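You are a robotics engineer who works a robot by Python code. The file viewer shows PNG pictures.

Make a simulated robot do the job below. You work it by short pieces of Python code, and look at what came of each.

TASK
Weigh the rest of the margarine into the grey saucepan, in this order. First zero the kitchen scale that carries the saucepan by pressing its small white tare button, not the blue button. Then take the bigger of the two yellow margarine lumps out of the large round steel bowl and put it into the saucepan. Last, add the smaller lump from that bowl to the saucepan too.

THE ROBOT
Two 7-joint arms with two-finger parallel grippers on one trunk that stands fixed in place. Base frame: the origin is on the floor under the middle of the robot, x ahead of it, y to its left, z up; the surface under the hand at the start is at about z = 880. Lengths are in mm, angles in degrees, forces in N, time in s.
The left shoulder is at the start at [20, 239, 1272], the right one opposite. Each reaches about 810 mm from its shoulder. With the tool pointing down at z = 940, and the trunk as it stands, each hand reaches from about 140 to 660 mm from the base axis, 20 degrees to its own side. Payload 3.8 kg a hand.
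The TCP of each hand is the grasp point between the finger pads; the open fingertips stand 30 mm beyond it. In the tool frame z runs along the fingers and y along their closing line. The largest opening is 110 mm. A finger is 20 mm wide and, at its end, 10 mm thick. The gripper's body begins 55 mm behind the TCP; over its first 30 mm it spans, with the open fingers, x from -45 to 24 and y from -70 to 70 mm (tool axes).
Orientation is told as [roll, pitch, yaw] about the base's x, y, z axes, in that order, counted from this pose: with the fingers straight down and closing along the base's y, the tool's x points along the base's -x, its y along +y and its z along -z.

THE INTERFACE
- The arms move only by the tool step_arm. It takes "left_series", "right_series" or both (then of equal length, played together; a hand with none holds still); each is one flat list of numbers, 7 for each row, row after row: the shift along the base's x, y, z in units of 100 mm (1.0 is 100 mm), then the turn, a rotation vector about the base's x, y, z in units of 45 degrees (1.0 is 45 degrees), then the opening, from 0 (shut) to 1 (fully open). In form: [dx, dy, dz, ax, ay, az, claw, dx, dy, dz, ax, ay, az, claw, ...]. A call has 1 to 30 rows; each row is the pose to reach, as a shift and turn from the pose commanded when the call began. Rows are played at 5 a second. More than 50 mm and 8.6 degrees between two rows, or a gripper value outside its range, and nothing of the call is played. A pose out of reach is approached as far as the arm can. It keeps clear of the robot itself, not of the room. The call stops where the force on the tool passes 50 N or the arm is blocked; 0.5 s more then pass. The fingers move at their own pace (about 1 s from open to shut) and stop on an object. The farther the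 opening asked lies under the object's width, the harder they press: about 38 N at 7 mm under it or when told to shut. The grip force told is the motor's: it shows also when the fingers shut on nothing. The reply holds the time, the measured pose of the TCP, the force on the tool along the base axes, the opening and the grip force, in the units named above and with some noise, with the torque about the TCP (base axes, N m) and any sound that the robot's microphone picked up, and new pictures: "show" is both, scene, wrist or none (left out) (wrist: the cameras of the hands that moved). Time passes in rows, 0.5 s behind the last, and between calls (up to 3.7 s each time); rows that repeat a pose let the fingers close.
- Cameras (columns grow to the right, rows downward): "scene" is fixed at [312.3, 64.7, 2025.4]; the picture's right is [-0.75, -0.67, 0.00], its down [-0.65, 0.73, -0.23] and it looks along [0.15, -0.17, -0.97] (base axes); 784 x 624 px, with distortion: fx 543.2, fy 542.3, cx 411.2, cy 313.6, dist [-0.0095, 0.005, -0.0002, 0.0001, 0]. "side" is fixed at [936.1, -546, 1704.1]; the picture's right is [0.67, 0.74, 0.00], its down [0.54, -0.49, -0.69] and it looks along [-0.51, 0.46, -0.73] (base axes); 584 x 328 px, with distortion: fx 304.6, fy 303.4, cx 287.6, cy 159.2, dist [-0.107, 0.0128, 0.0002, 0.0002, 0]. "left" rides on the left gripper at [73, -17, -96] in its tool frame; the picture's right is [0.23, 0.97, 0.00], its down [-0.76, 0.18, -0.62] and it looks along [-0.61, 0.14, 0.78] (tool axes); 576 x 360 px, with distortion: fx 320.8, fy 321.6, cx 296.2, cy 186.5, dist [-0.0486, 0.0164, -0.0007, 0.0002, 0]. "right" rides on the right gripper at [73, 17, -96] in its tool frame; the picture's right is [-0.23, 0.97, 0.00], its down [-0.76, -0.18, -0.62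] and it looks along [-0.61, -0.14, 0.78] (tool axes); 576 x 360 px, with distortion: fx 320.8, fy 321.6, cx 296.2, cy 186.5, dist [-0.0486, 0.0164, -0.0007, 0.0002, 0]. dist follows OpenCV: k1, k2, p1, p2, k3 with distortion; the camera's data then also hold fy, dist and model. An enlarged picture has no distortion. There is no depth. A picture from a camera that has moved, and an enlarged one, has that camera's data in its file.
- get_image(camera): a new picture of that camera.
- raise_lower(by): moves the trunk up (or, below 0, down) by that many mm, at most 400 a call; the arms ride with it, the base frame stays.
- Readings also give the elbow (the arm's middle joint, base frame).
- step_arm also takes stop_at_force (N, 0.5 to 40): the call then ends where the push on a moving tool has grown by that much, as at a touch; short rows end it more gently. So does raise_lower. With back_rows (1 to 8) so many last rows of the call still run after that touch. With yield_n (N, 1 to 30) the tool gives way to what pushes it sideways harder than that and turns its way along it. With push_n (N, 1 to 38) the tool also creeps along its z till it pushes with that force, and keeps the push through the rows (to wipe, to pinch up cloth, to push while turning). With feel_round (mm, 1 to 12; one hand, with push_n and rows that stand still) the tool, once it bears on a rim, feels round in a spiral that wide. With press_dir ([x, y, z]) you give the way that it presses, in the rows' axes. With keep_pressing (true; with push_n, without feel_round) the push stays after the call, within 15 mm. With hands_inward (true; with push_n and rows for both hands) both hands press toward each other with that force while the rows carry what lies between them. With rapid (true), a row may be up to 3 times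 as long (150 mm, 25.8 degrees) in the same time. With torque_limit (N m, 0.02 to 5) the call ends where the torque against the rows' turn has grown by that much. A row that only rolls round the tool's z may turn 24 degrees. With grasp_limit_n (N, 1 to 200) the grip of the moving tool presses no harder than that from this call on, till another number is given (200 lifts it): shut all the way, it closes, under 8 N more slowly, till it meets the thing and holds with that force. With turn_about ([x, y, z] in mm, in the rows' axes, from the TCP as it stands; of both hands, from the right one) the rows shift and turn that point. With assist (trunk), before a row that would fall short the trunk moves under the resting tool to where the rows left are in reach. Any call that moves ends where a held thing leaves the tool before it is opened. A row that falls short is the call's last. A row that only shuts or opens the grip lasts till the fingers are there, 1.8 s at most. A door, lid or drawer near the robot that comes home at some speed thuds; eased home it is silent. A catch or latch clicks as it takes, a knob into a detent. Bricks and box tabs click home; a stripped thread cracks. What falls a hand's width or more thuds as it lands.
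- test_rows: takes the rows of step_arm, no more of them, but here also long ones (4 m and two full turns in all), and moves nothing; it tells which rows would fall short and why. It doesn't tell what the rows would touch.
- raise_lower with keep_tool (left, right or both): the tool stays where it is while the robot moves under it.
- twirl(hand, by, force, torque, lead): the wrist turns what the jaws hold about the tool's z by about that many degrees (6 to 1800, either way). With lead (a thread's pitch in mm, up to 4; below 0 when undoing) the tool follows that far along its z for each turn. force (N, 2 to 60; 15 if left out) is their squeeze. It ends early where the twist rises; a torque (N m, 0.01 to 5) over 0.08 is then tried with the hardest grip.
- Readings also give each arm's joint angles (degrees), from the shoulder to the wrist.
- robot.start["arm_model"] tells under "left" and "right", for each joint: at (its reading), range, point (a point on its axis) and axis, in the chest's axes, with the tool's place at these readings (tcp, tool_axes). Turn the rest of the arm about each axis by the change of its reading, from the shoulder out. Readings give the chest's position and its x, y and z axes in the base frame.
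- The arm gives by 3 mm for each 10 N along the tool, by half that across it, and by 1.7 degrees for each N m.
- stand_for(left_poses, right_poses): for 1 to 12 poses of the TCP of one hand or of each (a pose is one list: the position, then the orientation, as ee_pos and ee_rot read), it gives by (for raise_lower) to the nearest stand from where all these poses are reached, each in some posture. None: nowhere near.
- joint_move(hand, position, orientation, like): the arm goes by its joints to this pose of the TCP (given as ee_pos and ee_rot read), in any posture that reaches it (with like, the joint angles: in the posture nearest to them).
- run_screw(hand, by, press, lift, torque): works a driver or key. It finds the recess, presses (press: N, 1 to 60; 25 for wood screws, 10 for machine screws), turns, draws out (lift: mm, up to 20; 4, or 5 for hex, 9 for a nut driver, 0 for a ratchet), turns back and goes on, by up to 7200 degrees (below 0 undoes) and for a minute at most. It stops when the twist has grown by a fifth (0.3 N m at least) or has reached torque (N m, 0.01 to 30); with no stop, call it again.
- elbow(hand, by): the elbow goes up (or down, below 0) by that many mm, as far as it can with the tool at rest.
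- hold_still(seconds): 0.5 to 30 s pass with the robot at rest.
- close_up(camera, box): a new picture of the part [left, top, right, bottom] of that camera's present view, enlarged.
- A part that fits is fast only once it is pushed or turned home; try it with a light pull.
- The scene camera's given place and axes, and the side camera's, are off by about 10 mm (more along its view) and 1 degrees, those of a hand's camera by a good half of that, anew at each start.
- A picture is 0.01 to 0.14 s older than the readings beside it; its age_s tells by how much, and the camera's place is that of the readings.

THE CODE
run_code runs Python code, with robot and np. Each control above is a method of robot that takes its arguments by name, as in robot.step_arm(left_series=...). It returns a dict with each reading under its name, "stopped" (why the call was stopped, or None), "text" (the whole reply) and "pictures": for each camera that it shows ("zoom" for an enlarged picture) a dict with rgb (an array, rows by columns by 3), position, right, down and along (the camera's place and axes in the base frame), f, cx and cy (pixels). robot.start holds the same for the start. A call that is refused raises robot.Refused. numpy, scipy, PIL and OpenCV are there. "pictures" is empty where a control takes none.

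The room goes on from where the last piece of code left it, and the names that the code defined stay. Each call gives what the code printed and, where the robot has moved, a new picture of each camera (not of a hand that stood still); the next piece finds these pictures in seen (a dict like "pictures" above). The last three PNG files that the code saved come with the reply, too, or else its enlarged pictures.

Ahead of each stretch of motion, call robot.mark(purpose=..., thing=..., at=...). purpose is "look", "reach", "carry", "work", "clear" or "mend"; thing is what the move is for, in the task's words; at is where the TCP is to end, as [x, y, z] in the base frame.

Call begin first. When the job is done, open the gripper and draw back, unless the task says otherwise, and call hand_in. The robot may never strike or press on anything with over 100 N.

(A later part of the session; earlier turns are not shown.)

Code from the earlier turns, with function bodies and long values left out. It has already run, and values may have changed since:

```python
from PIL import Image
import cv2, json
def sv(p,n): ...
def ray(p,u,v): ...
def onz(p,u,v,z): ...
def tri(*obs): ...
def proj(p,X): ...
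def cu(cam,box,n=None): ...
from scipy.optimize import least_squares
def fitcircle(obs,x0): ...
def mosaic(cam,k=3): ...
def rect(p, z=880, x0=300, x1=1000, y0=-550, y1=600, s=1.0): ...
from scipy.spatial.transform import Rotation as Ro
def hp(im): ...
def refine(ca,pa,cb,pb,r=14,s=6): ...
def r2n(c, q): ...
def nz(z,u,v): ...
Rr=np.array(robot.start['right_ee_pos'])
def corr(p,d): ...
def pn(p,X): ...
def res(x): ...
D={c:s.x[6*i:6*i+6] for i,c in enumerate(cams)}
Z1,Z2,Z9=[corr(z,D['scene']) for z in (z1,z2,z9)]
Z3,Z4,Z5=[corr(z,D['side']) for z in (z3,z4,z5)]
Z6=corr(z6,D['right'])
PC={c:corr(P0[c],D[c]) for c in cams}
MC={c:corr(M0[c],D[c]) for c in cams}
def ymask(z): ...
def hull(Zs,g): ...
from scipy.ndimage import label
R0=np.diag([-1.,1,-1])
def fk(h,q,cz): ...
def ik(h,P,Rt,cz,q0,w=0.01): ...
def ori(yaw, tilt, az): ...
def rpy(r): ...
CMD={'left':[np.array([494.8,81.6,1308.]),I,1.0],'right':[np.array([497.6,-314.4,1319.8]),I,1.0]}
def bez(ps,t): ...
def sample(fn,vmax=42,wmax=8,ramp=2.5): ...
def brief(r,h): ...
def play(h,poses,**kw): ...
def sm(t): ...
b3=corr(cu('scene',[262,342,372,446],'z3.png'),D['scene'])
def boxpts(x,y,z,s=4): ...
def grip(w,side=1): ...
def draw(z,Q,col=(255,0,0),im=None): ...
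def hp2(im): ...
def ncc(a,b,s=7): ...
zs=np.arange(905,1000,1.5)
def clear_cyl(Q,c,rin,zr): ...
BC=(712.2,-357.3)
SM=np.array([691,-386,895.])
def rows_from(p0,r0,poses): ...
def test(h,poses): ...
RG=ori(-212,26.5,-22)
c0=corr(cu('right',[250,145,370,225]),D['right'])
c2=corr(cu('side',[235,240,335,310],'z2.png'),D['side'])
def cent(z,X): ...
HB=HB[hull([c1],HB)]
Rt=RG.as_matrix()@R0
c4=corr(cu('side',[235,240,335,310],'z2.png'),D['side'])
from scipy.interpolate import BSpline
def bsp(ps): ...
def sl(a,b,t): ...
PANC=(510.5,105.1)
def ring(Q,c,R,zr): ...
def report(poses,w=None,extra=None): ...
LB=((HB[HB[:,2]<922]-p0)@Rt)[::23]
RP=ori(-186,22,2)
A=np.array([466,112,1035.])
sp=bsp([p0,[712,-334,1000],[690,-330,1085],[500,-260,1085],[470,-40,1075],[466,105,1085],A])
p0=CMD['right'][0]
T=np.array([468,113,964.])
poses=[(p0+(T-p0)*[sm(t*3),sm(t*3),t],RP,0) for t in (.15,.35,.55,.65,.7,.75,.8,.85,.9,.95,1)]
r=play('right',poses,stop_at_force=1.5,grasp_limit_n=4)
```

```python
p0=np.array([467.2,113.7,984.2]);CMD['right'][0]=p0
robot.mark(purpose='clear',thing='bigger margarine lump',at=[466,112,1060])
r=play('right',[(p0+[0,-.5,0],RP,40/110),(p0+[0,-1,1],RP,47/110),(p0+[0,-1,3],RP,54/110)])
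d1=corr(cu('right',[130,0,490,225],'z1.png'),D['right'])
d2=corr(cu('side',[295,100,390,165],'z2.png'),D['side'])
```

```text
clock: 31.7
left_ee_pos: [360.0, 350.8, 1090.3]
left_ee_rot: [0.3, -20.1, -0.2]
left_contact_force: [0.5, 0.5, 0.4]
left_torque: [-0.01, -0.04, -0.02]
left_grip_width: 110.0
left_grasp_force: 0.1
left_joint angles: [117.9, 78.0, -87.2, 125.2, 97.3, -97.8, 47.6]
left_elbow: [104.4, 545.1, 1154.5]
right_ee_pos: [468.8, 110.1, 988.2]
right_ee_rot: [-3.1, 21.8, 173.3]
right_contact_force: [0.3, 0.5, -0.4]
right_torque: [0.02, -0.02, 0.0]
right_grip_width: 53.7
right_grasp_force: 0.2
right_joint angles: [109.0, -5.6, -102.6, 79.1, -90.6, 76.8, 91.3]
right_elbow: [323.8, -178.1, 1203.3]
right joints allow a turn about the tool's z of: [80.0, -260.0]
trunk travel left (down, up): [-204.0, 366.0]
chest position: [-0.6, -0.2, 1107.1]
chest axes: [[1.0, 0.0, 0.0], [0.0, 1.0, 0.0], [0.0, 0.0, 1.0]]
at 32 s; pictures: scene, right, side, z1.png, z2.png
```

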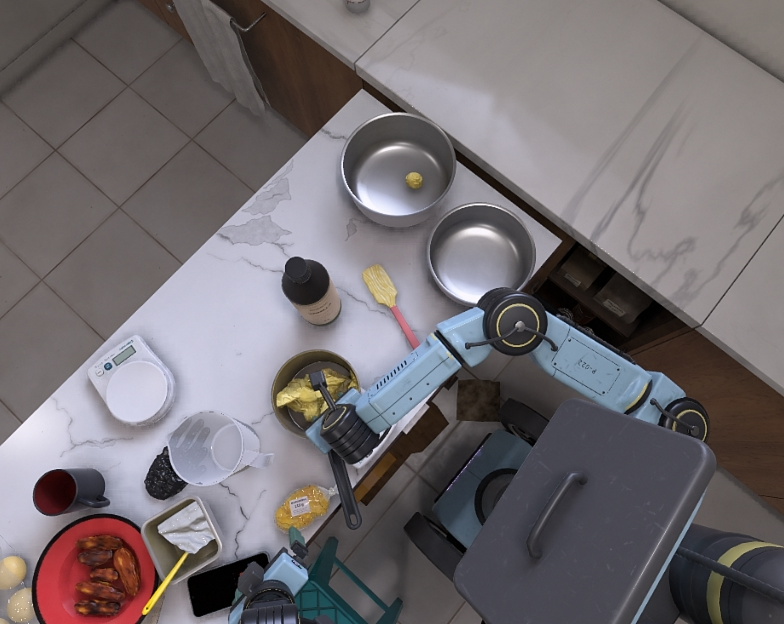

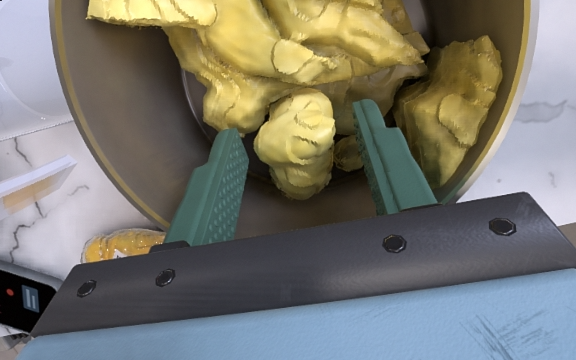

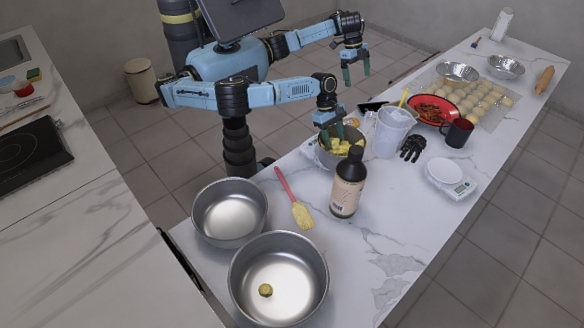

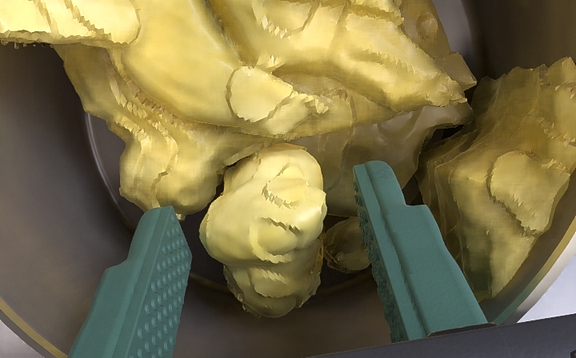

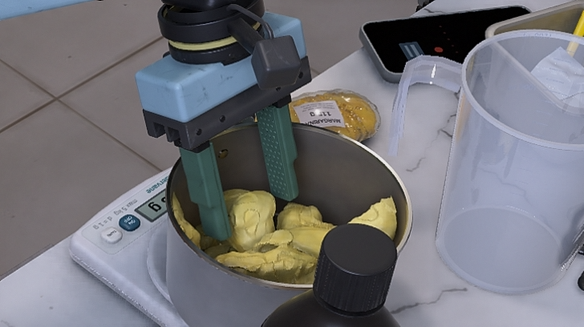

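```python
print(tri(*[cent(z,SM) for z in (Z2,Z5,Z6,c0,c2,c4)]))
SM=np.array([691,-386,893.])
for yaw in (-170,-185,-200,-215):
  for tilt,az in ((17,-12),(18,-22),(19,-32),(21,-32),(21,-42)):
    ro=ori(yaw,tilt,az);Rt=ro.as_matrix()@R0;P=SM-Rt@[0,0,24]
    f,b=grip(52);f=f@Rt.T+P;b=b@Rt.T+P
    q,e=ik('right',P,Rt,1107,np.array([90,20,-100,35,-95,66,40.]))
    print(yaw,tilt,az,P.round(),'low',f[:,2].min().round(1),'rim',clear_cyl(b,BC,114,985).round(1),q.round(),round(e,1))
```

```text
(array([ 690.6, -385.7,  890.3]), [0.5, 0.2, 0.8, 1.1, 0.3, 0.5])
-170 17 -12 [ 684. -385.  916.] low 880.6 rim 8.0 [ 89.  18. -93.  11. -89.  72. -16.] 1.3
-170 18 -22 [ 684. -383.  916.] low 878.8 rim 12.3 [ 90.  20. -96.  17. -90.  71. -11.] 0.0
-170 19 -32 [ 684. -382.  916.] low 877.1 rim 15.9 [ 90.  19. -98.  18. -92.  71.  -9.] 0.0
-170 21 -32 [ 684. -381.  915.] low 876.1 rim 12.2 [  91.   24. -100.   29.  -94.   70.   -2.] 0.0
-170 21 -42 [ 685. -380.  915.] low 875.0 rim 13.3 [  90.   18. -101.   18.  -94.   72.   -7.] 0.0
-185 17 -12 [ 684. -385.  916.] low 883.1 rim 1.8 [ 89.  18. -93.  11. -89.  72.  -1.] 1.3
-185 18 -22 [ 684. -383.  916.] low 881.1 rim 5.5 [ 90.  20. -96.  17. -90.  71.   4.] 0.0
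-185 19 -32 [ 684. -382.  916.] low 879.1 rim 10.1 [ 90.  19. -98.  18. -92.  71.   6.] 0.0
-185 21 -32 [ 684. -381.  915.] low 878.3 rim 9.2 [  91.   24. -100.   29.  -94.   70.   13.] 0.0
-185 21 -42 [ 685. -380.  915.] low 876.8 rim 15.2 [  90.   18. -101.   18.  -95.   72.    8.] 0.0
-200 17 -12 [ 684. -385.  916.] low 882.9 rim -2.6 [ 89.  18. -93.  11. -89.  72.  14.] 1.3
-200 18 -22 [ 684. -383.  916.] low 883.8 rim 0.4 [ 90.  20. -96.  17. -90.  71.  19.] 0.0
-200 19 -32 [ 684. -382.  916.] low 881.7 rim 4.7 [ 90.  19. -98.  18. -92.  71.  21.] 0.0
-200 21 -32 [ 684. -381.  915.] low 881.2 rim 3.0 [  91.   24. -100.   29.  -94.   70.   28.] 0.0
-200 21 -42 [ 685. -380.  915.] low 879.2 rim 8.9 [  90.   18. -101.   18.  -95.   72.   23.] 0.0
-215 17 -12 [ 684. -385.  916.] low 880.5 rim -5.3 [ 89.  18. -93.  11. -89.  72.  29.] 1.3
-215 18 -22 [ 684. -383.  916.] low 881.8 rim -2.9 [ 90.  20. -96.  17. -90.  71.  34.] 0.0
-215 19 -32 [ 684. -382.  916.] low 883.5 rim 1.1 [ 90.  19. -98.  18. -92.  71.  36.] 0.0
-215 21 -32 [ 684. -381.  915.] low 883.1 rim -1.5 [  91.   24. -100.   29.  -94.   70.   43.] 0.0
-215 21 -42 [ 685. -380.  915.] low 882.3 rim 4.3 [  90.   18. -101.   18.  -95.   72.   38.] 0.0
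at 32 s; pictures: none, as the robot has not moved
```

```python
for u,v in ((30,335),(527,191)):print('body corner',(onz(PC['right'],u,v,Rr[2]+55)-Rr).round(1))
print('inner rim',[np.hypot(*(onz(z,u,v,983.3)[:2]-BC)).round(1) for z,u,v in ((c4,48,200),(c4,478,200),(c4,35,200),(Z2,380,69),(Z2,380,512),(Z2,137,290),(Z2,560,440),(Z5,290,37),(Z5,190,84))])
def contour(z,X):
    m=ymask(z);lb,n=label(m);u,v=proj(z,X)[0];k=(lb==lb[int(v),int(u)]).astype(np.uint8)
    c=max(cv2.findContours(k,cv2.RETR_EXTERNAL,cv2.CHAIN_APPROX_NONE)[0],key=len)[:,0]
    return [ray(z,*p) for p in c[::max(1,len(c)//30)]]
RS=sum([contour(z,SM) for z in (Z2,Z5,Z6,c0,c2,c4)],[])
def fe(x):
    out=[]
    for o,d in RS:
        o2=(o-x[:3])/x[3:];d2=d/x[3:];d2/=np.linalg.norm(d2);out.append(17*(np.linalg.norm(np.cross(o2,d2))-1))
    return out
s_=least_squares(fe,[691,-386,892,18,18,14],loss='soft_l1');print(s_.x.round(1),np.std(s_.fun))
```

```text
body corner [  6.7 -94.5  55. ]
body corner [-23.1  53.9  55. ]
inner rim [np.float64(114.5), np.float64(114.1), np.float64(121.2), np.float64(113.3), np.float64(115.0), np.float64(114.3), np.float64(114.3), np.float64(115.6), np.float64(112.5)]
[ 690.6 -385.5  890.8   18.8   17.4   18.6] 1.3589600953822385
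at 32 s; pictures: none, as the robot has not moved
```

```python
SM=np.array([690.7,-385.6,892.])
RS_=ori(-195,19.5,-26);Rt=RS_.as_matrix()@R0
PS=SM-Rt@[0,1.5,24];PRE=PS+[-2,0,45]
CMD['right'][0]=np.array([468,111.5,987.6]);p0=CMD['right'][0]
sp=bsp([p0,[467,112,1050],[467,90,1080],[470,-40,1070],[510,-270,1075],[665,-380,1085],[680,-381,1020],PRE])
poses=sample(lambda t:(sp(t),sl(sl(RP,ori(-195,24,-26),sm((t-.2)/.45)),RS_,sm((t-.75)/.25)),54/110),vmax=42,ramp=2.5)
report(poses[-10:]+[(PS,RS_,50/110)]);report(poses[:6])
assert test('right',poses)
robot.mark(purpose='reach',thing='smaller margarine lump',at=PS.round().tolist())
r=play('right',poses)
e1=corr(cu('right',[170,20,450,195],'z1.png'),D['right'])
e2=corr(cu('side',[222,240,332,315],'z2.png'),D['side'])
e3=corr(cu('scene',[265,342,405,475],'z3.png'),D['scene'])
```

```text
[ 514. -220. 1075.] [ 121.   39. -107.   98.  -90.   86.   71.] 0.0 bowl 112.0 b2 82.0 pan 205.0 bottle 127.0
[ 532. -256. 1076.] [ 120.   41. -108.   94.  -91.   85.   65.] 0.0 bowl 92.0 b2 80.0 pan 235.0 bottle 144.0
[ 556. -288. 1078.] [ 119.   42. -108.   88.  -91.   84.   58.] 0.0 bowl 76.0 b2 81.0 pan 264.0 bottle 161.0
[ 584. -317. 1078.] [ 118.   41. -108.   79.  -91.   83.   51.] 0.0 bowl 61.0 b2 85.0 pan 293.0 bottle 178.0
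[ 614. -343. 1075.] [ 115.   38. -108.   68.  -91.   81.   43.] 0.0 bowl 59.0 b2 96.0 pan 321.0 bottle 195.0
[ 647. -364. 1065.] [ 111.   34. -108.   53.  -89.   79.   33.] 0.0 bowl 59.0 b2 112.0 pan 345.0 bottle 208.0
[ 670. -377. 1037.] [ 105.   27. -106.   37.  -87.   78.   24.] 0.0 bowl 45.0 b2 120.0 pan 357.0 bottle 219.0
[ 679. -381.  998.] [ 100.   24. -106.   28.  -86.   76.   20.] 0.0 bowl 36.0 b2 96.0 pan 355.0 bottle 223.0
[ 681. -381.  971.] [  98.   23. -105.   27.  -86.   74.   19.] 0.0 bowl 34.0 b2 78.0 pan 350.0 bottle 223.0
[ 682. -381.  960.] [  97.   23. -106.   28.  -86.   73.   20.] 0.0 bowl 24.0 b2 71.0 pan 349.0 bottle 223.0
[ 684. -381.  915.] [  92.   23. -106.   26.  -86.   68.   20.] 0.0 bowl 6.0 b2 57.0 pan 346.0 bottle 223.0
[468. 111. 999.] [ 110.   -6. -102.   79.  -90.   78.   91.] 0.0 bowl 362.0 b2 275.0 pan 9.0 bottle 112.0
[ 467.  110. 1026.] [ 112.   -5. -100.   78.  -88.   80.   89.] 0.0 bowl 365.0 b2 283.0 pan 20.0 bottle 111.0
[ 467.   94. 1062.] [115.  -2. -97.  79. -85.  82.  87.] 0.0 bowl 355.0 b2 277.0 pan 34.0 bottle 103.0
[ 468.   56. 1073.] [116.   4. -97.  85. -85.  83.  86.] 0.0 bowl 324.0 b2 244.0 pan 43.0 bottle 87.0
[ 470.   16. 1074.] [117.  10. -98.  90. -85.  84.  87.] 0.0 bowl 290.0 b2 206.0 pan 46.0 bottle 79.0
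[ 473.  -24. 1073.] [118.  16. -99.  95. -86.  84.  86.] 0.0 bowl 257.0 b2 169.0 pan 46.0 bottle 73.0
20 every row is in reach
clock: 36.2
left_ee_pos: [360.1, 351.0, 1090.2]
left_ee_rot: [0.3, -20.1, -0.2]
left_contact_force: [-0.8, -0.7, 0.3]
left_torque: [0.03, -0.01, -0.01]
left_grip_width: 110.0
left_grasp_force: 0.2
left_joint angles: [117.8, 78.0, -87.2, 125.2, 97.2, -97.7, 47.6]
left_elbow: [103.6, 549.3, 1154.3]
right_ee_pos: [683.4, -380.2, 958.6]
right_ee_rot: [4.0, 19.2, 165.8]
right_contact_force: [-0.4, 0.1, -1.0]
right_torque: [0.01, 0.01, 0.0]
right_grip_width: 53.7
right_grasp_force: 0.1
right_joint angles: [95.6, 22.4, -102.5, 25.0, -88.0, 73.1, 18.4]
right_elbow: [328.2, -333.6, 1131.6]
right joints allow a turn about the tool's z of: [150.0, -190.0]
trunk travel left (down, up): [-204.0, 366.0]
chest position: [0.5, -0.3, 1107.0]
chest axes: [[1.0, 0.0, -0.0001], [0.0, 1.0, -0.0002], [0.0001, 0.0002, 1.0]]
at 36 s; pictures: scene, right, side, z1.png, z2.png, z3.png
```

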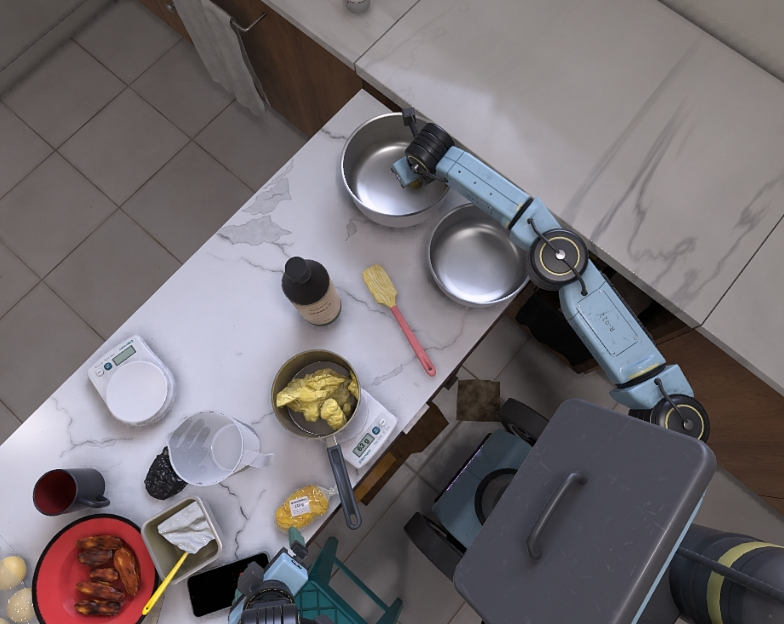

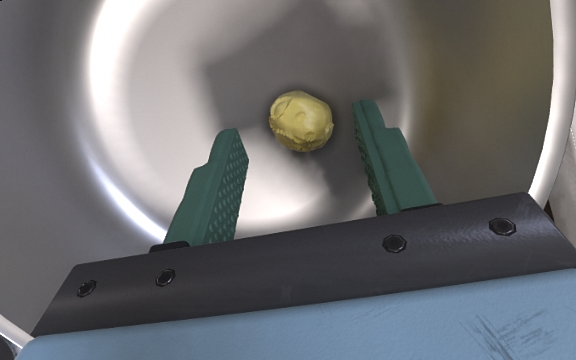

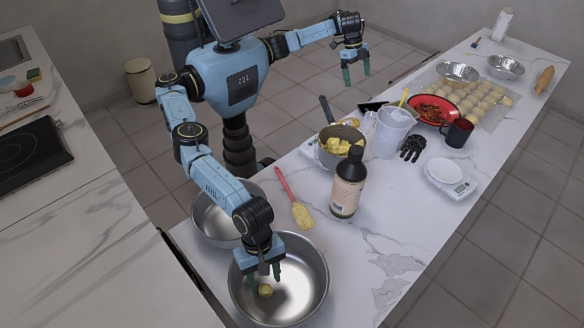

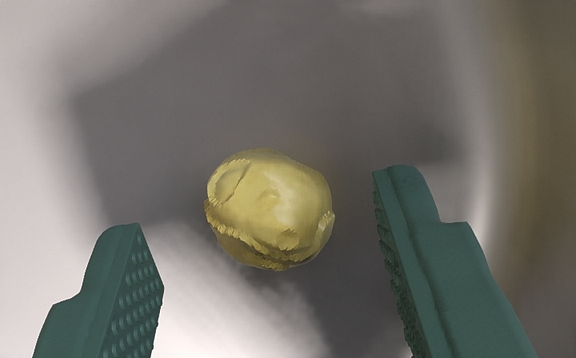

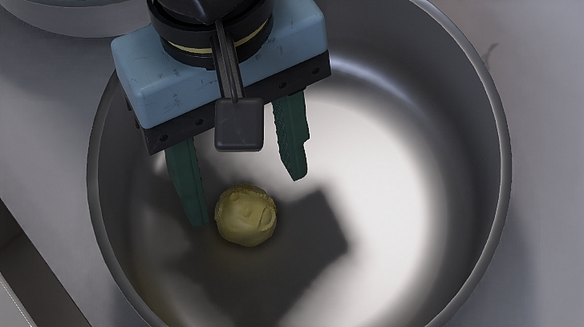

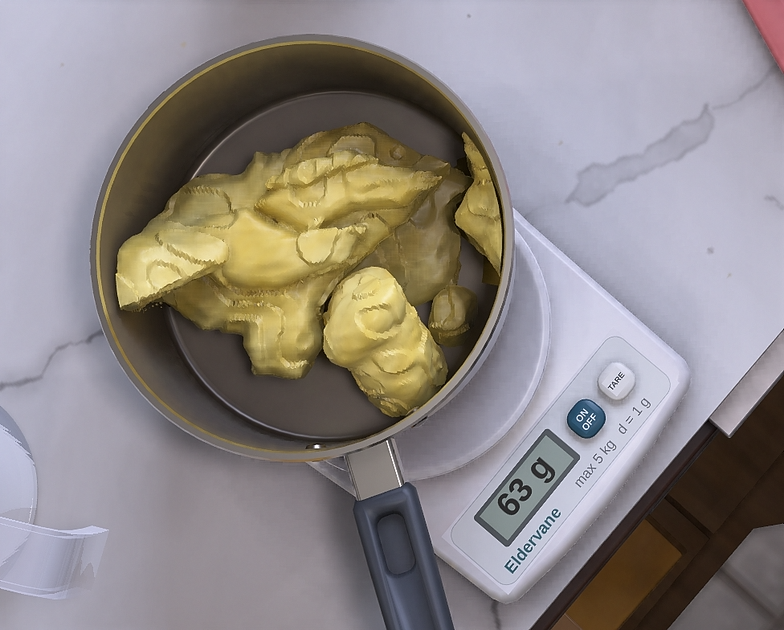

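```python
print(tri(*[cent(z,SM) for z in (Z2,Z6,c0,e1,e2)]), onz(*cent(e1,SM),892))
CMD['right'][0]=np.array([683,-380.4,959.]);p0=CMD['right'][0]
T=PS.copy();T[2]=916
poses=[(p0+(T-p0)*t,RS_,50/110) for t in (.25,.55,.8,.92,1)]
assert test('right',poses)
r=play('right',poses,stop_at_force=2.5)
if r['stopped'] is None:
    r=play('right',[(T,RS_,0)],grasp_limit_n=4)
e4=corr(cu('right',[170,20,450,195],'z1.png'),D['right'])
e5=corr(cu('side',[222,240,332,315],'z2.png'),D['side'])
```

```text
(array([ 691.8, -386.5,  888.3]), [0.2, 0.9, 1.4, 2.5, 1.5]) [ 693.28160665 -389.07595214  892.        ]
5 every row is in reach
clock: 38.8
left_ee_pos: [360.0, 350.9, 1090.2]
left_ee_rot: [0.3, -20.1, -0.2]
left_contact_force: [-0.4, 0.3, 0.1]
left_torque: [0.01, 0.0, -0.01]
left_grip_width: 110.0
left_grasp_force: 0.1
left_joint angles: [117.8, 78.0, -87.2, 125.3, 97.2, -97.7, 47.6]
left_elbow: [103.6, 549.3, 1154.3]
right_ee_pos: [684.0, -381.1, 916.5]
right_ee_rot: [3.9, 19.3, 165.7]
right_contact_force: [0.3, 0.2, 1.2]
right_torque: [0.03, -0.03, -0.04]
right_grip_width: 49.9
right_grasp_force: 0.4
right_joint angles: [91.7, 23.3, -102.6, 26.7, -88.5, 69.0, 20.0]
right_elbow: [328.9, -341.8, 1111.0]
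right joints allow a turn about the tool's z of: [150.0, -190.0]
trunk travel left (down, up): [-205.0, 365.0]
chest position: [0.3, -0.4, 1107.0]
chest axes: [[1.0, 0.0, 0.0001], [0.0, 1.0, -0.0001], [-0.0001, 0.0001, 1.0]]
stopped in row 5 (right hand): the force on the tool changed by as much as was asked; the commanded pose now lies on the row's line, as far along as the tool got
at 39 s; pictures: scene, right, side, z1.png, z2.png
```

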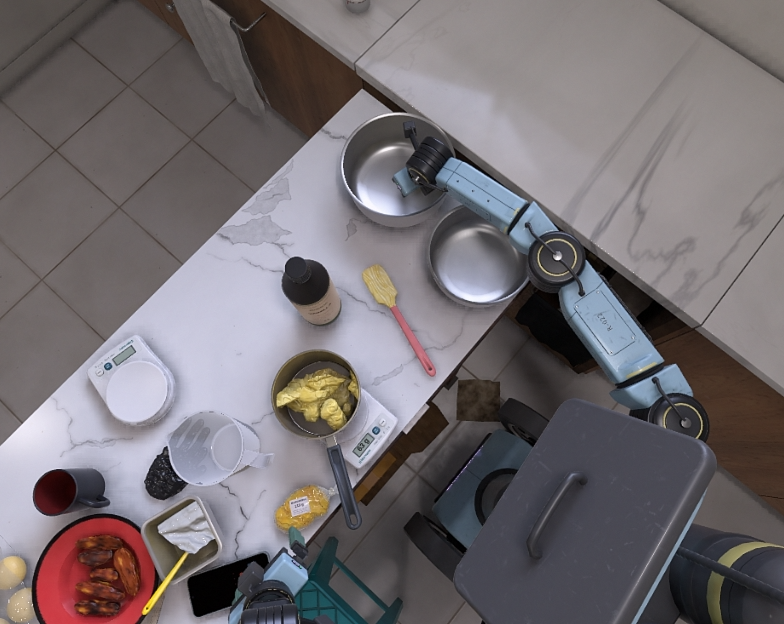

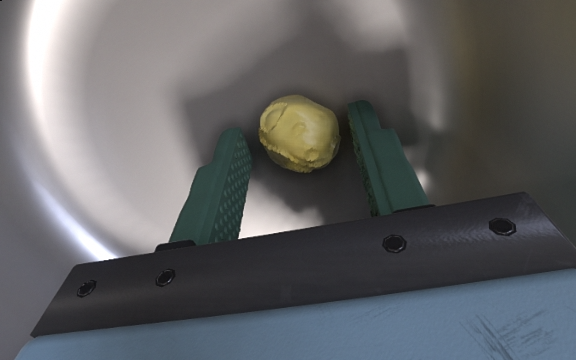

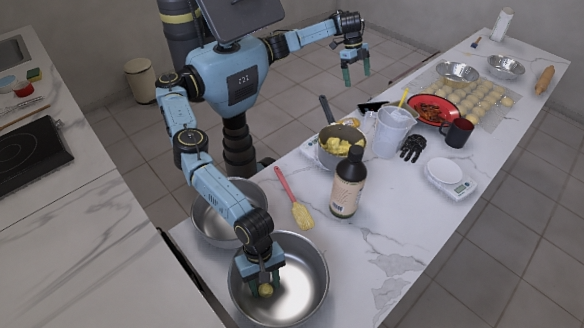

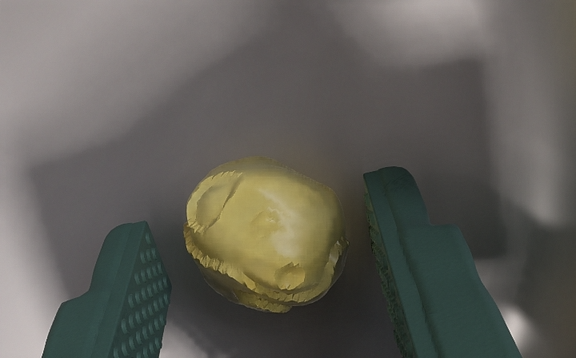

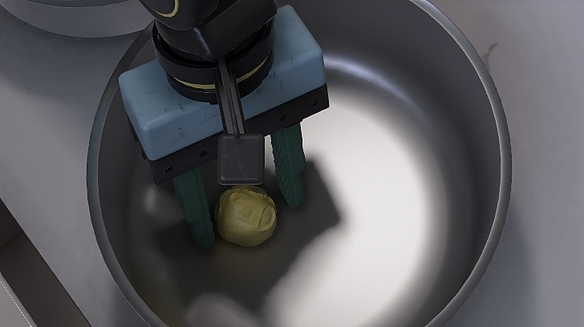

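```python
p0=np.array([684,-381.1,916.5]);CMD['right'][0]=p0
r=play('right',[(p0,RS_,0)],grasp_limit_n=4)
e4=corr(cu('right',[170,20,450,195],'z1.png'),D['right'])
e5=corr(cu('side',[222,240,332,315],'z2.png'),D['side'])
# heights of the pan's contents, now with the hand camera's close view
S=[]
for z in zs:
    a,b,c=[hp2(rect(p,z,420,600,15,195,3)) for p in (b3,MC['left'],d1)]
    S.append(np.maximum(ncc(a,b),.3)+1.2*np.maximum(ncc(a,c),.3))
Hm=zs[np.argmax(S,0)]
im=cv2.resize(rect(e3,945,420,600,15,195,3),None,fx=5/3,fy=5/3)
for x in range(440,590,10):
    for y in range(35,185,10):
        cv2.putText(im,'%d'%(Hm[(600-x)*3,(195-y)*3]-900),((195-y)*5-9,(600-x)*5+4),0,.42,(0,0,255),1)
for x in range(440,590,10):cv2.putText(im,str(x),(0,(600-x)*5+4),0,.42,(255,0,0),1)
for y in range(35,185,10):cv2.putText(im,str(y),((195-y)*5-12,12),0,.42,(255,0,0),1)
Image.fromarray(im).save('z3.png')
```

```text
clock: 40.2
left_ee_pos: [360.0, 350.8, 1090.3]
left_ee_rot: [0.3, -20.1, -0.2]
left_contact_force: [0.0, -0.1, -0.3]
left_mean force: [0.09, 0.18, 0.03]
left_torque: [0.01, 0.03, -0.01]
left_grip_width: 110.0
left_grasp_force: 0.0
left_joint angles: [117.8, 78.0, -87.2, 125.3, 97.2, -97.7, 47.6]
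left_elbow: [103.6, 549.3, 1154.3]
right_ee_pos: [683.5, -382.0, 916.6]
right_ee_rot: [3.8, 19.1, 165.7]
right_contact_force: [-0.3, 0.3, -0.2]
right_mean force: [0.1, 0.01, 0.66]
right_torque: [0.0, 0.01, -0.03]
right_grip_width: 33.0
right_grasp_force: 3.2
right_joint angles: [91.7, 23.2, -102.5, 26.4, -88.4, 69.0, 19.7]
right_elbow: [327.7, -338.9, 1111.6]
right joints allow a turn about the tool's z of: [150.0, -190.0]
trunk travel left (down, up): [-205.0, 365.0]
chest position: [0.4, -0.5, 1107.0]
chest axes: [[1.0, 0.0, 0.0], [0.0, 1.0, 0.0], [0.0, 0.0, 1.0]]
at 40 s; pictures: scene, right, side, z1.png, z2.png, z3.png
```

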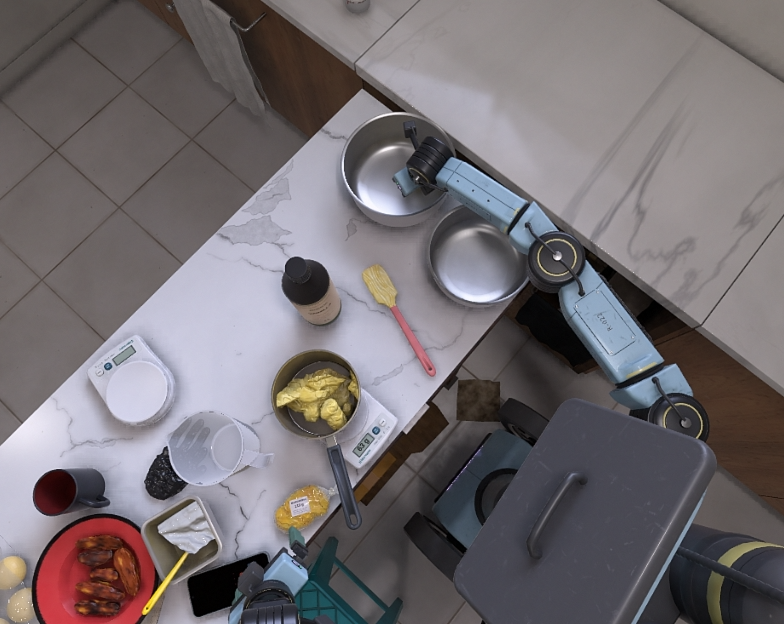

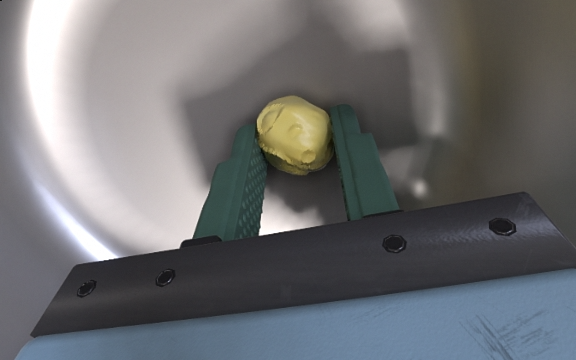

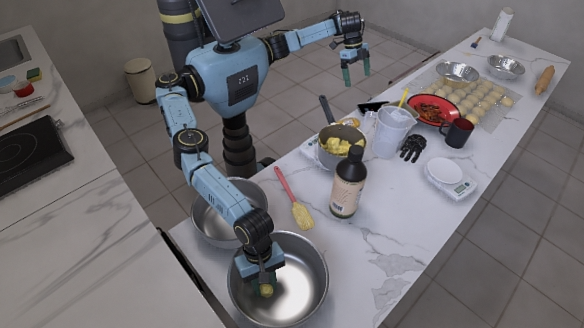

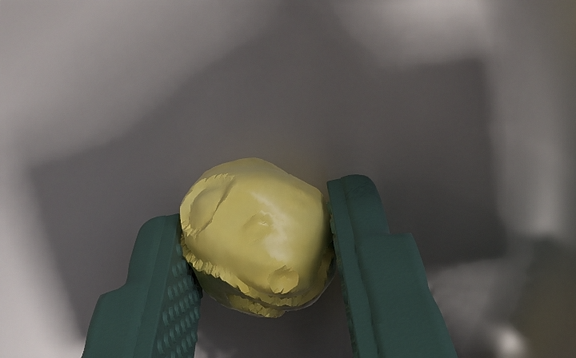

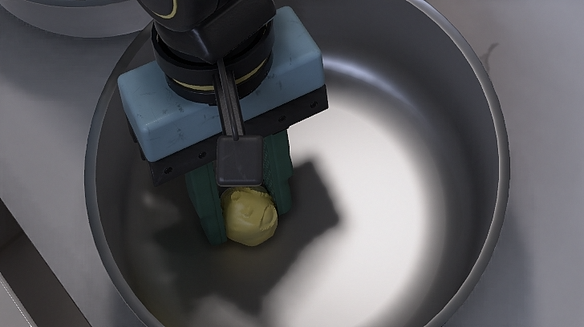

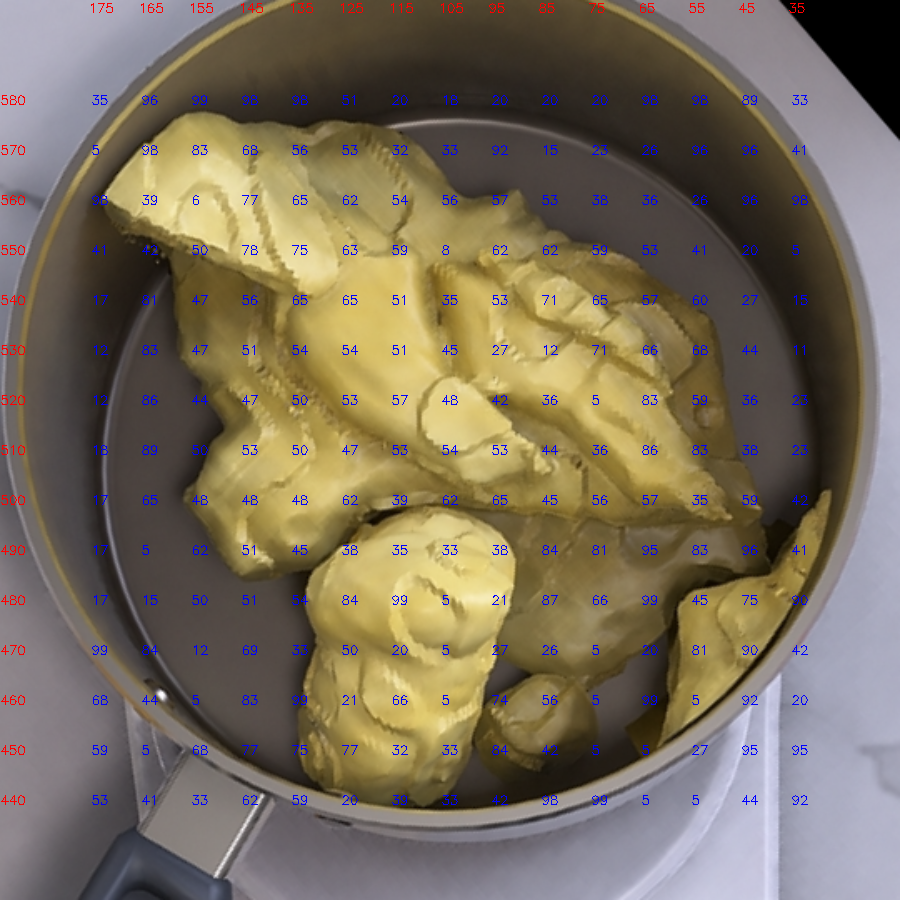

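```python
p0=np.array([683.6,-381.8,916.6]);CMD['right'][0]=p0
RP2=ori(-186,19.5,-12);A=np.array([499,136,1012.])-(RP2.as_matrix()@R0)@[0,0,24]
sp=bsp([p0,[685,-380,990],[672,-376,1085],[505,-270,1080],[480,-40,1075],[A[0],130,1085],A])
poses=sample(lambda t:(sp(t),sl(sl(RS_,ori(-195,23,-24),sm(t/.22)),RP2,sm((t-.25)/.6)),0),vmax=36,ramp=3.5)
report(poses,33,boxpts((-18,18),(-17,17),(8,40)))
assert test('right',poses)
robot.mark(purpose='carry',thing='smaller margarine lump',at=[round(A[0]),round(A[1]),985])
r=play('right',poses)
d3=corr(cu('right',[130,0,490,225],'z1.png'),D['right'])
d4=corr(cu('side',[295,100,390,165],'z2.png'),D['side'])
```

```text
[ 684. -382.  924.] [  92.   23. -103.   26.  -88.   70.   20.] 0.0 bowl 6.0 b2 60.0 pan 347.0 bottle 224.0
[ 684. -381.  941.] [  94.   23. -103.   27.  -88.   71.   20.] 0.0 bowl 9.0 b2 65.0 pan 347.0 bottle 223.0
[ 683. -380.  968.] [  97.   24. -103.   29.  -89.   73.   21.] 0.0 bowl 31.0 b2 76.0 pan 349.0 bottle 222.0
[ 679. -377. 1003.] [ 101.   26. -103.   34.  -89.   75.   23.] 0.0 bowl 47.0 b2 97.0 pan 351.0 bottle 219.0
[ 668. -371. 1035.] [ 105.   30. -103.   43.  -91.   77.   28.] 0.0 bowl 55.0 b2 108.0 pan 350.0 bottle 214.0
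[ 647. -359. 1061.] [ 109.   34. -104.   53.  -91.   80.   34.] 0.0 bowl 53.0 b2 98.0 pan 340.0 bottle 205.0
[ 620. -342. 1074.] [ 112.   38. -104.   65.  -92.   82.   41.] 0.0 bowl 49.0 b2 84.0 pan 322.0 bottle 194.0
[ 592. -321. 1079.] [ 114.   41. -104.   75.  -92.   84.   47.] 0.0 bowl 50.0 b2 75.0 pan 301.0 bottle 182.0
[ 566. -298. 1081.] [ 116.   43. -103.   83.  -91.   86.   52.] 0.0 bowl 63.0 b2 72.0 pan 278.0 bottle 168.0
[ 543. -271. 1081.] [ 117.   43. -103.   90.  -91.   87.   58.] 0.0 bowl 74.0 b2 72.0 pan 254.0 bottle 153.0
[ 524. -241. 1080.] [ 117.   42. -102.   95.  -90.   88.   62.] 0.0 bowl 91.0 b2 71.0 pan 229.0 bottle 139.0
[ 511. -209. 1079.] [ 118.   39. -101.   98.  -89.   88.   67.] 0.0 bowl 113.0 b2 72.0 pan 203.0 bottle 124.0
[ 501. -175. 1078.] [ 118.   36. -101.   98.  -88.   88.   71.] 0.0 bowl 137.0 b2 75.0 pan 179.0 bottle 112.0
[ 495. -141. 1078.] [ 117.   31. -100.   98.  -87.   88.   74.] 0.0 bowl 163.0 b2 90.0 pan 146.0 bottle 100.0
[ 490. -106. 1078.] [117.  26. -99.  96. -86.  88.  76.] 0.0 bowl 190.0 b2 114.0 pan 113.0 bottle 77.0
[ 488.  -71. 1078.] [117.  21. -99.  93. -85.  88.  78.] 0.0 bowl 218.0 b2 142.0 pan 83.0 bottle 60.0
[ 487.  -35. 1078.] [116.  15. -98.  89. -84.  88.  79.] 0.0 bowl 246.0 b2 171.0 pan 57.0 bottle 53.0
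[ 487.   -0. 1079.] [116.  10. -97.  84. -84.  88.  80.] 0.0 bowl 276.0 b2 203.0 pan 38.0 bottle 55.0
[ 487.   35. 1079.] [116.   3. -97.  78. -83.  89.  79.] 0.0 bowl 305.0 b2 235.0 pan 38.0 bottle 59.0
[ 488.   70. 1077.] [115.  -3. -97.  71. -83.  89.  79.] 0.0 bowl 335.0 b2 268.0 pan 40.0 bottle 72.0
[ 490.  104. 1070.] [114. -10. -97.  63. -83.  89.  77.] 0.0 bowl 363.0 b2 299.0 pan 54.0 bottle 92.0
[ 491.  127. 1056.] [112. -14. -98.  58. -84.  88.  77.] 0.0 bowl 381.0 b2 317.0 pan 37.0 bottle 109.0
[ 491.  136. 1041.] [111. -16. -99.  56. -85.  87.  77.] 0.0 bowl 387.0 b2 319.0 pan 23.0 bottle 115.0
[ 491.  138. 1035.] [110. -16. -99.  56. -85.  87.  77.] 0.0 bowl 386.0 b2 317.0 pan 19.0 bottle 116.0
24 every row is in reach
clock: 45.3
left_ee_pos: [360.1, 350.7, 1090.3]
left_ee_rot: [0.3, -20.1, -0.2]
left_contact_force: [0.3, 0.8, -0.1]
left_torque: [-0.03, 0.01, 0.04]
left_grip_width: 110.0
left_grasp_force: 0.0
left_joint angles: [117.7, 78.0, -87.2, 125.3, 97.2, -97.7, 47.6]
left_elbow: [103.6, 549.3, 1154.3]
right_ee_pos: [489.2, 137.7, 1034.9]
right_ee_rot: [2.1, 19.4, 174.3]
right_contact_force: [-0.1, 0.7, 0.4]
right_torque: [-0.01, -0.03, -0.02]
right_grip_width: 29.5
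right_grasp_force: 2.7
right_joint angles: [109.7, -16.0, -98.3, 56.8, -86.2, 87.2, 77.9]
right_elbow: [304.8, -121.9, 1205.4]
right joints allow a turn about the tool's z of: [90.0, -250.0]
trunk travel left (down, up): [-205.0, 365.0]
chest position: [0.5, -0.6, 1107.3]
chest axes: [[1.0, 0.0, -0.0001], [0.0, 1.0, 0.0001], [0.0001, -0.0001, 1.0]]
at 45 s; pictures: scene, right, side, z1.png, z2.png
```

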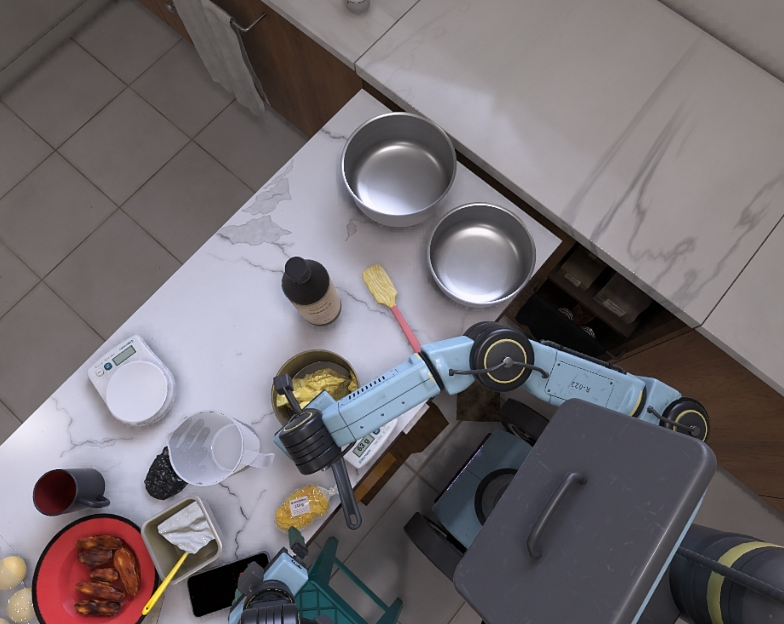

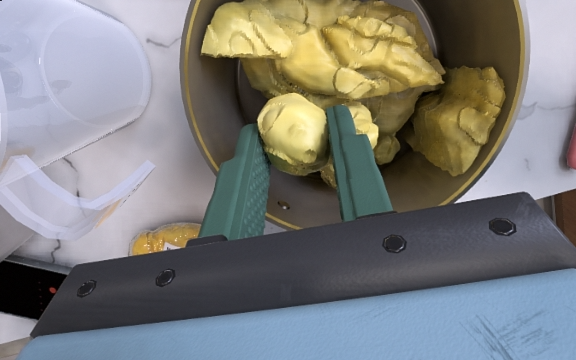

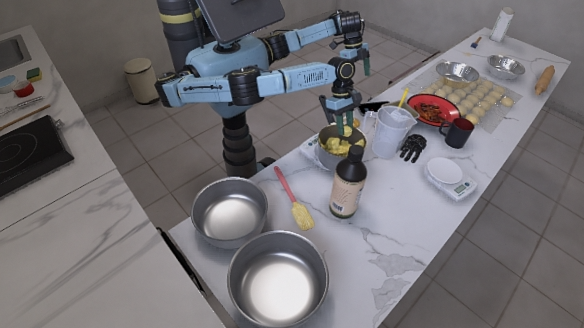

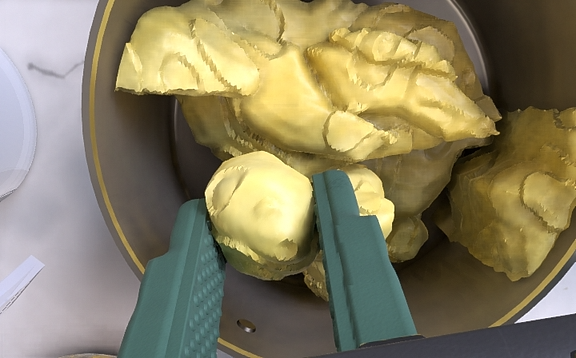

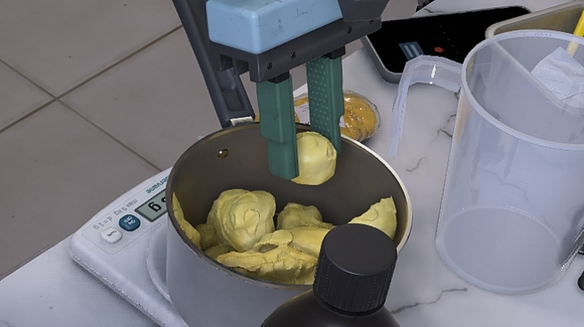

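```python
p0=np.array([489.8,137.7,1034.9]);CMD['right'][0]=p0
T=np.array([496,140,975.])
report([(T+[0,0,10],RP2,43/110)])
poses=[(p0+(T-p0)*[sm(t*2),sm(t*2),t],RP2,0) for t in (.15,.35,.55,.65,.7,.75,.8,.85,.9,.95,1)]
assert test('right',poses)
r=play('right',poses,stop_at_force=1.5)
d3=corr(cu('right',[130,0,490,225],'z1.png'),D['right'])
d4=corr(cu('side',[295,100,390,165],'z2.png'),D['side'])
```

```text
[496. 140. 985.] [ 105.  -16. -101.   57.  -89.   83.   79.] 0.0 bowl 375.0 b2 305.0 pan 0.0 bottle 115.0
11 every row is in reach
clock: 48.0
left_ee_pos: [360.0, 350.8, 1090.2]
left_ee_rot: [0.3, -20.1, -0.2]
left_contact_force: [-0.5, 0.8, -0.3]
left_torque: [0.0, 0.0, 0.02]
left_grip_width: 110.0
left_grasp_force: 0.2
left_joint angles: [117.7, 78.0, -87.2, 125.3, 97.2, -97.7, 47.6]
left_elbow: [103.6, 549.3, 1154.3]
right_ee_pos: [494.8, 138.9, 992.9]
right_ee_rot: [2.1, 19.4, 174.3]
right_contact_force: [-0.3, 1.2, 0.1]
right_torque: [0.0, -0.02, 0.01]
right_grip_width: 29.6
right_grasp_force: 2.4
right_joint angles: [105.6, -16.5, -101.0, 57.0, -88.5, 83.6, 79.1]
right_elbow: [309.7, -117.0, 1184.8]
right joints allow a turn about the tool's z of: [90.0, -250.0]
trunk travel left (down, up): [-205.0, 365.0]
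chest position: [0.4, -0.5, 1107.3]
chest axes: [[1.0, 0.0, 0.0], [0.0, 1.0, 0.0], [0.0, 0.0, 1.0]]
stopped in row 7 (right hand): the force on the tool changed by as much as was asked; the commanded pose now lies on the row's line, as far along as the tool got
at 48 s; pictures: scene, right, side, z1.png, z2.png
```

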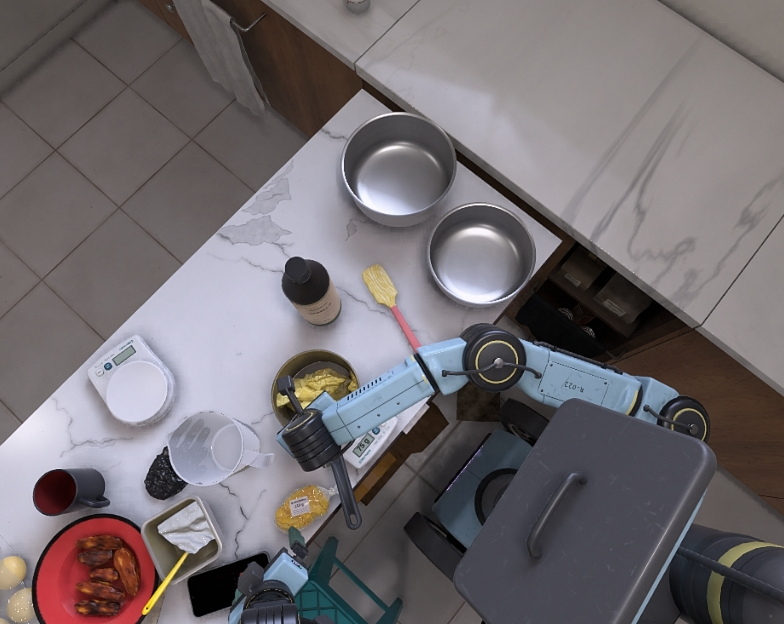

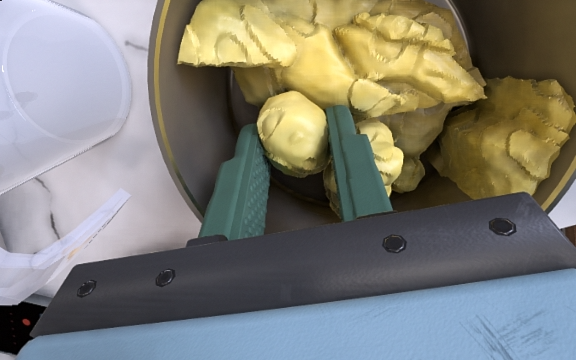

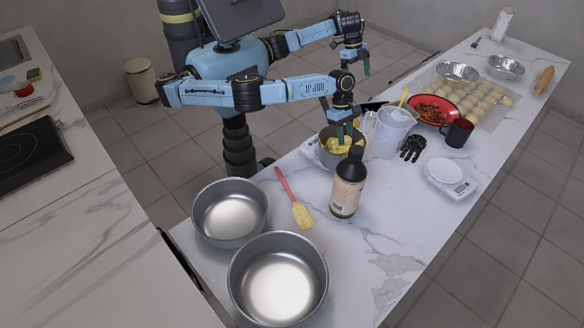

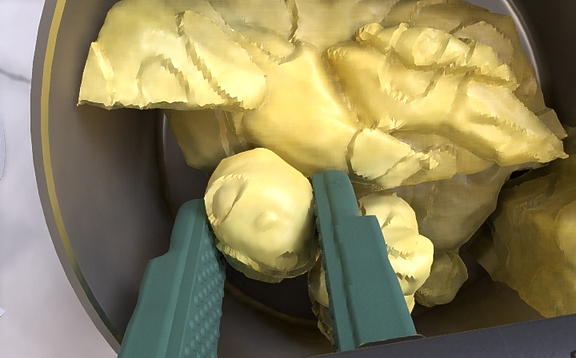

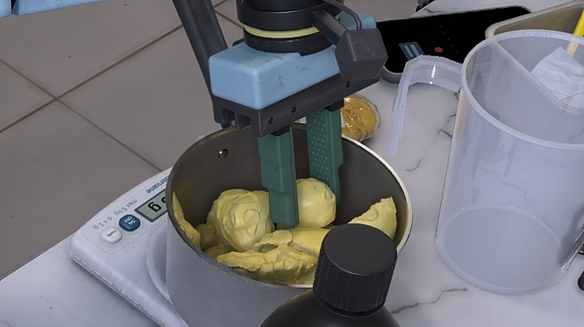

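```python
p0=np.array([495.0,139.0,992.9]);CMD['right'][0]=p0
poses=[(p0+[0,-1,0.5],RP2,35/110),(p0+[0,-1.5,1.5],RP2,40/110),(p0+[0.5,-2,4],RP2,40/110)]
report(poses)
robot.mark(purpose='clear',thing='smaller margarine lump',at=[440,-110,1110])
r=play('right',poses)
d3=corr(cu('right',[130,0,490,225],'z1.png'),D['right'])
d4=corr(cu('side',[295,100,390,165],'z2.png'),D['side'])
```

```text
[495. 138. 993.] [ 106.  -16. -101.   58.  -88.   84.   79.] 0.0 bowl 375.0 b2 305.0 pan 6.0 bottle 114.0
[495. 138. 994.] [ 106.  -16. -101.   58.  -88.   84.   79.] 0.0 bowl 375.0 b2 305.0 pan 5.0 bottle 114.0
[496. 137. 997.] [ 106.  -16. -101.   58.  -88.   84.   79.] 0.0 bowl 374.0 b2 305.0 pan 6.0 bottle 113.0
clock: 49.0
left_ee_pos: [360.0, 350.8, 1090.3]
left_ee_rot: [0.3, -20.1, -0.2]
left_contact_force: [0.6, 0.5, -0.6]
left_torque: [0.02, -0.03, -0.02]
left_grip_width: 110.0
left_grasp_force: 0.2
left_joint angles: [117.7, 78.0, -87.2, 125.3, 97.2, -97.7, 47.6]
left_elbow: [103.6, 549.3, 1154.3]
right_ee_pos: [497.1, 138.4, 995.9]
right_ee_rot: [2.1, 19.4, 174.3]
right_contact_force: [1.2, -0.5, -0.5]
right_torque: [0.0, -0.01, -0.01]
right_grip_width: 40.3
right_grasp_force: 0.1
right_joint angles: [105.9, -16.3, -100.8, 56.8, -88.3, 83.9, 78.7]
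right_elbow: [312.0, -120.6, 1184.3]
right joints allow a turn about the tool's z of: [90.0, -250.0]
trunk travel left (down, up): [-205.0, 365.0]
chest position: [0.4, -0.5, 1107.3]
chest axes: [[1.0, 0.0, 0.0], [0.0, 1.0, 0.0], [0.0, 0.0, 1.0]]
at 49 s; pictures: scene, right, side, z1.png, z2.png
```

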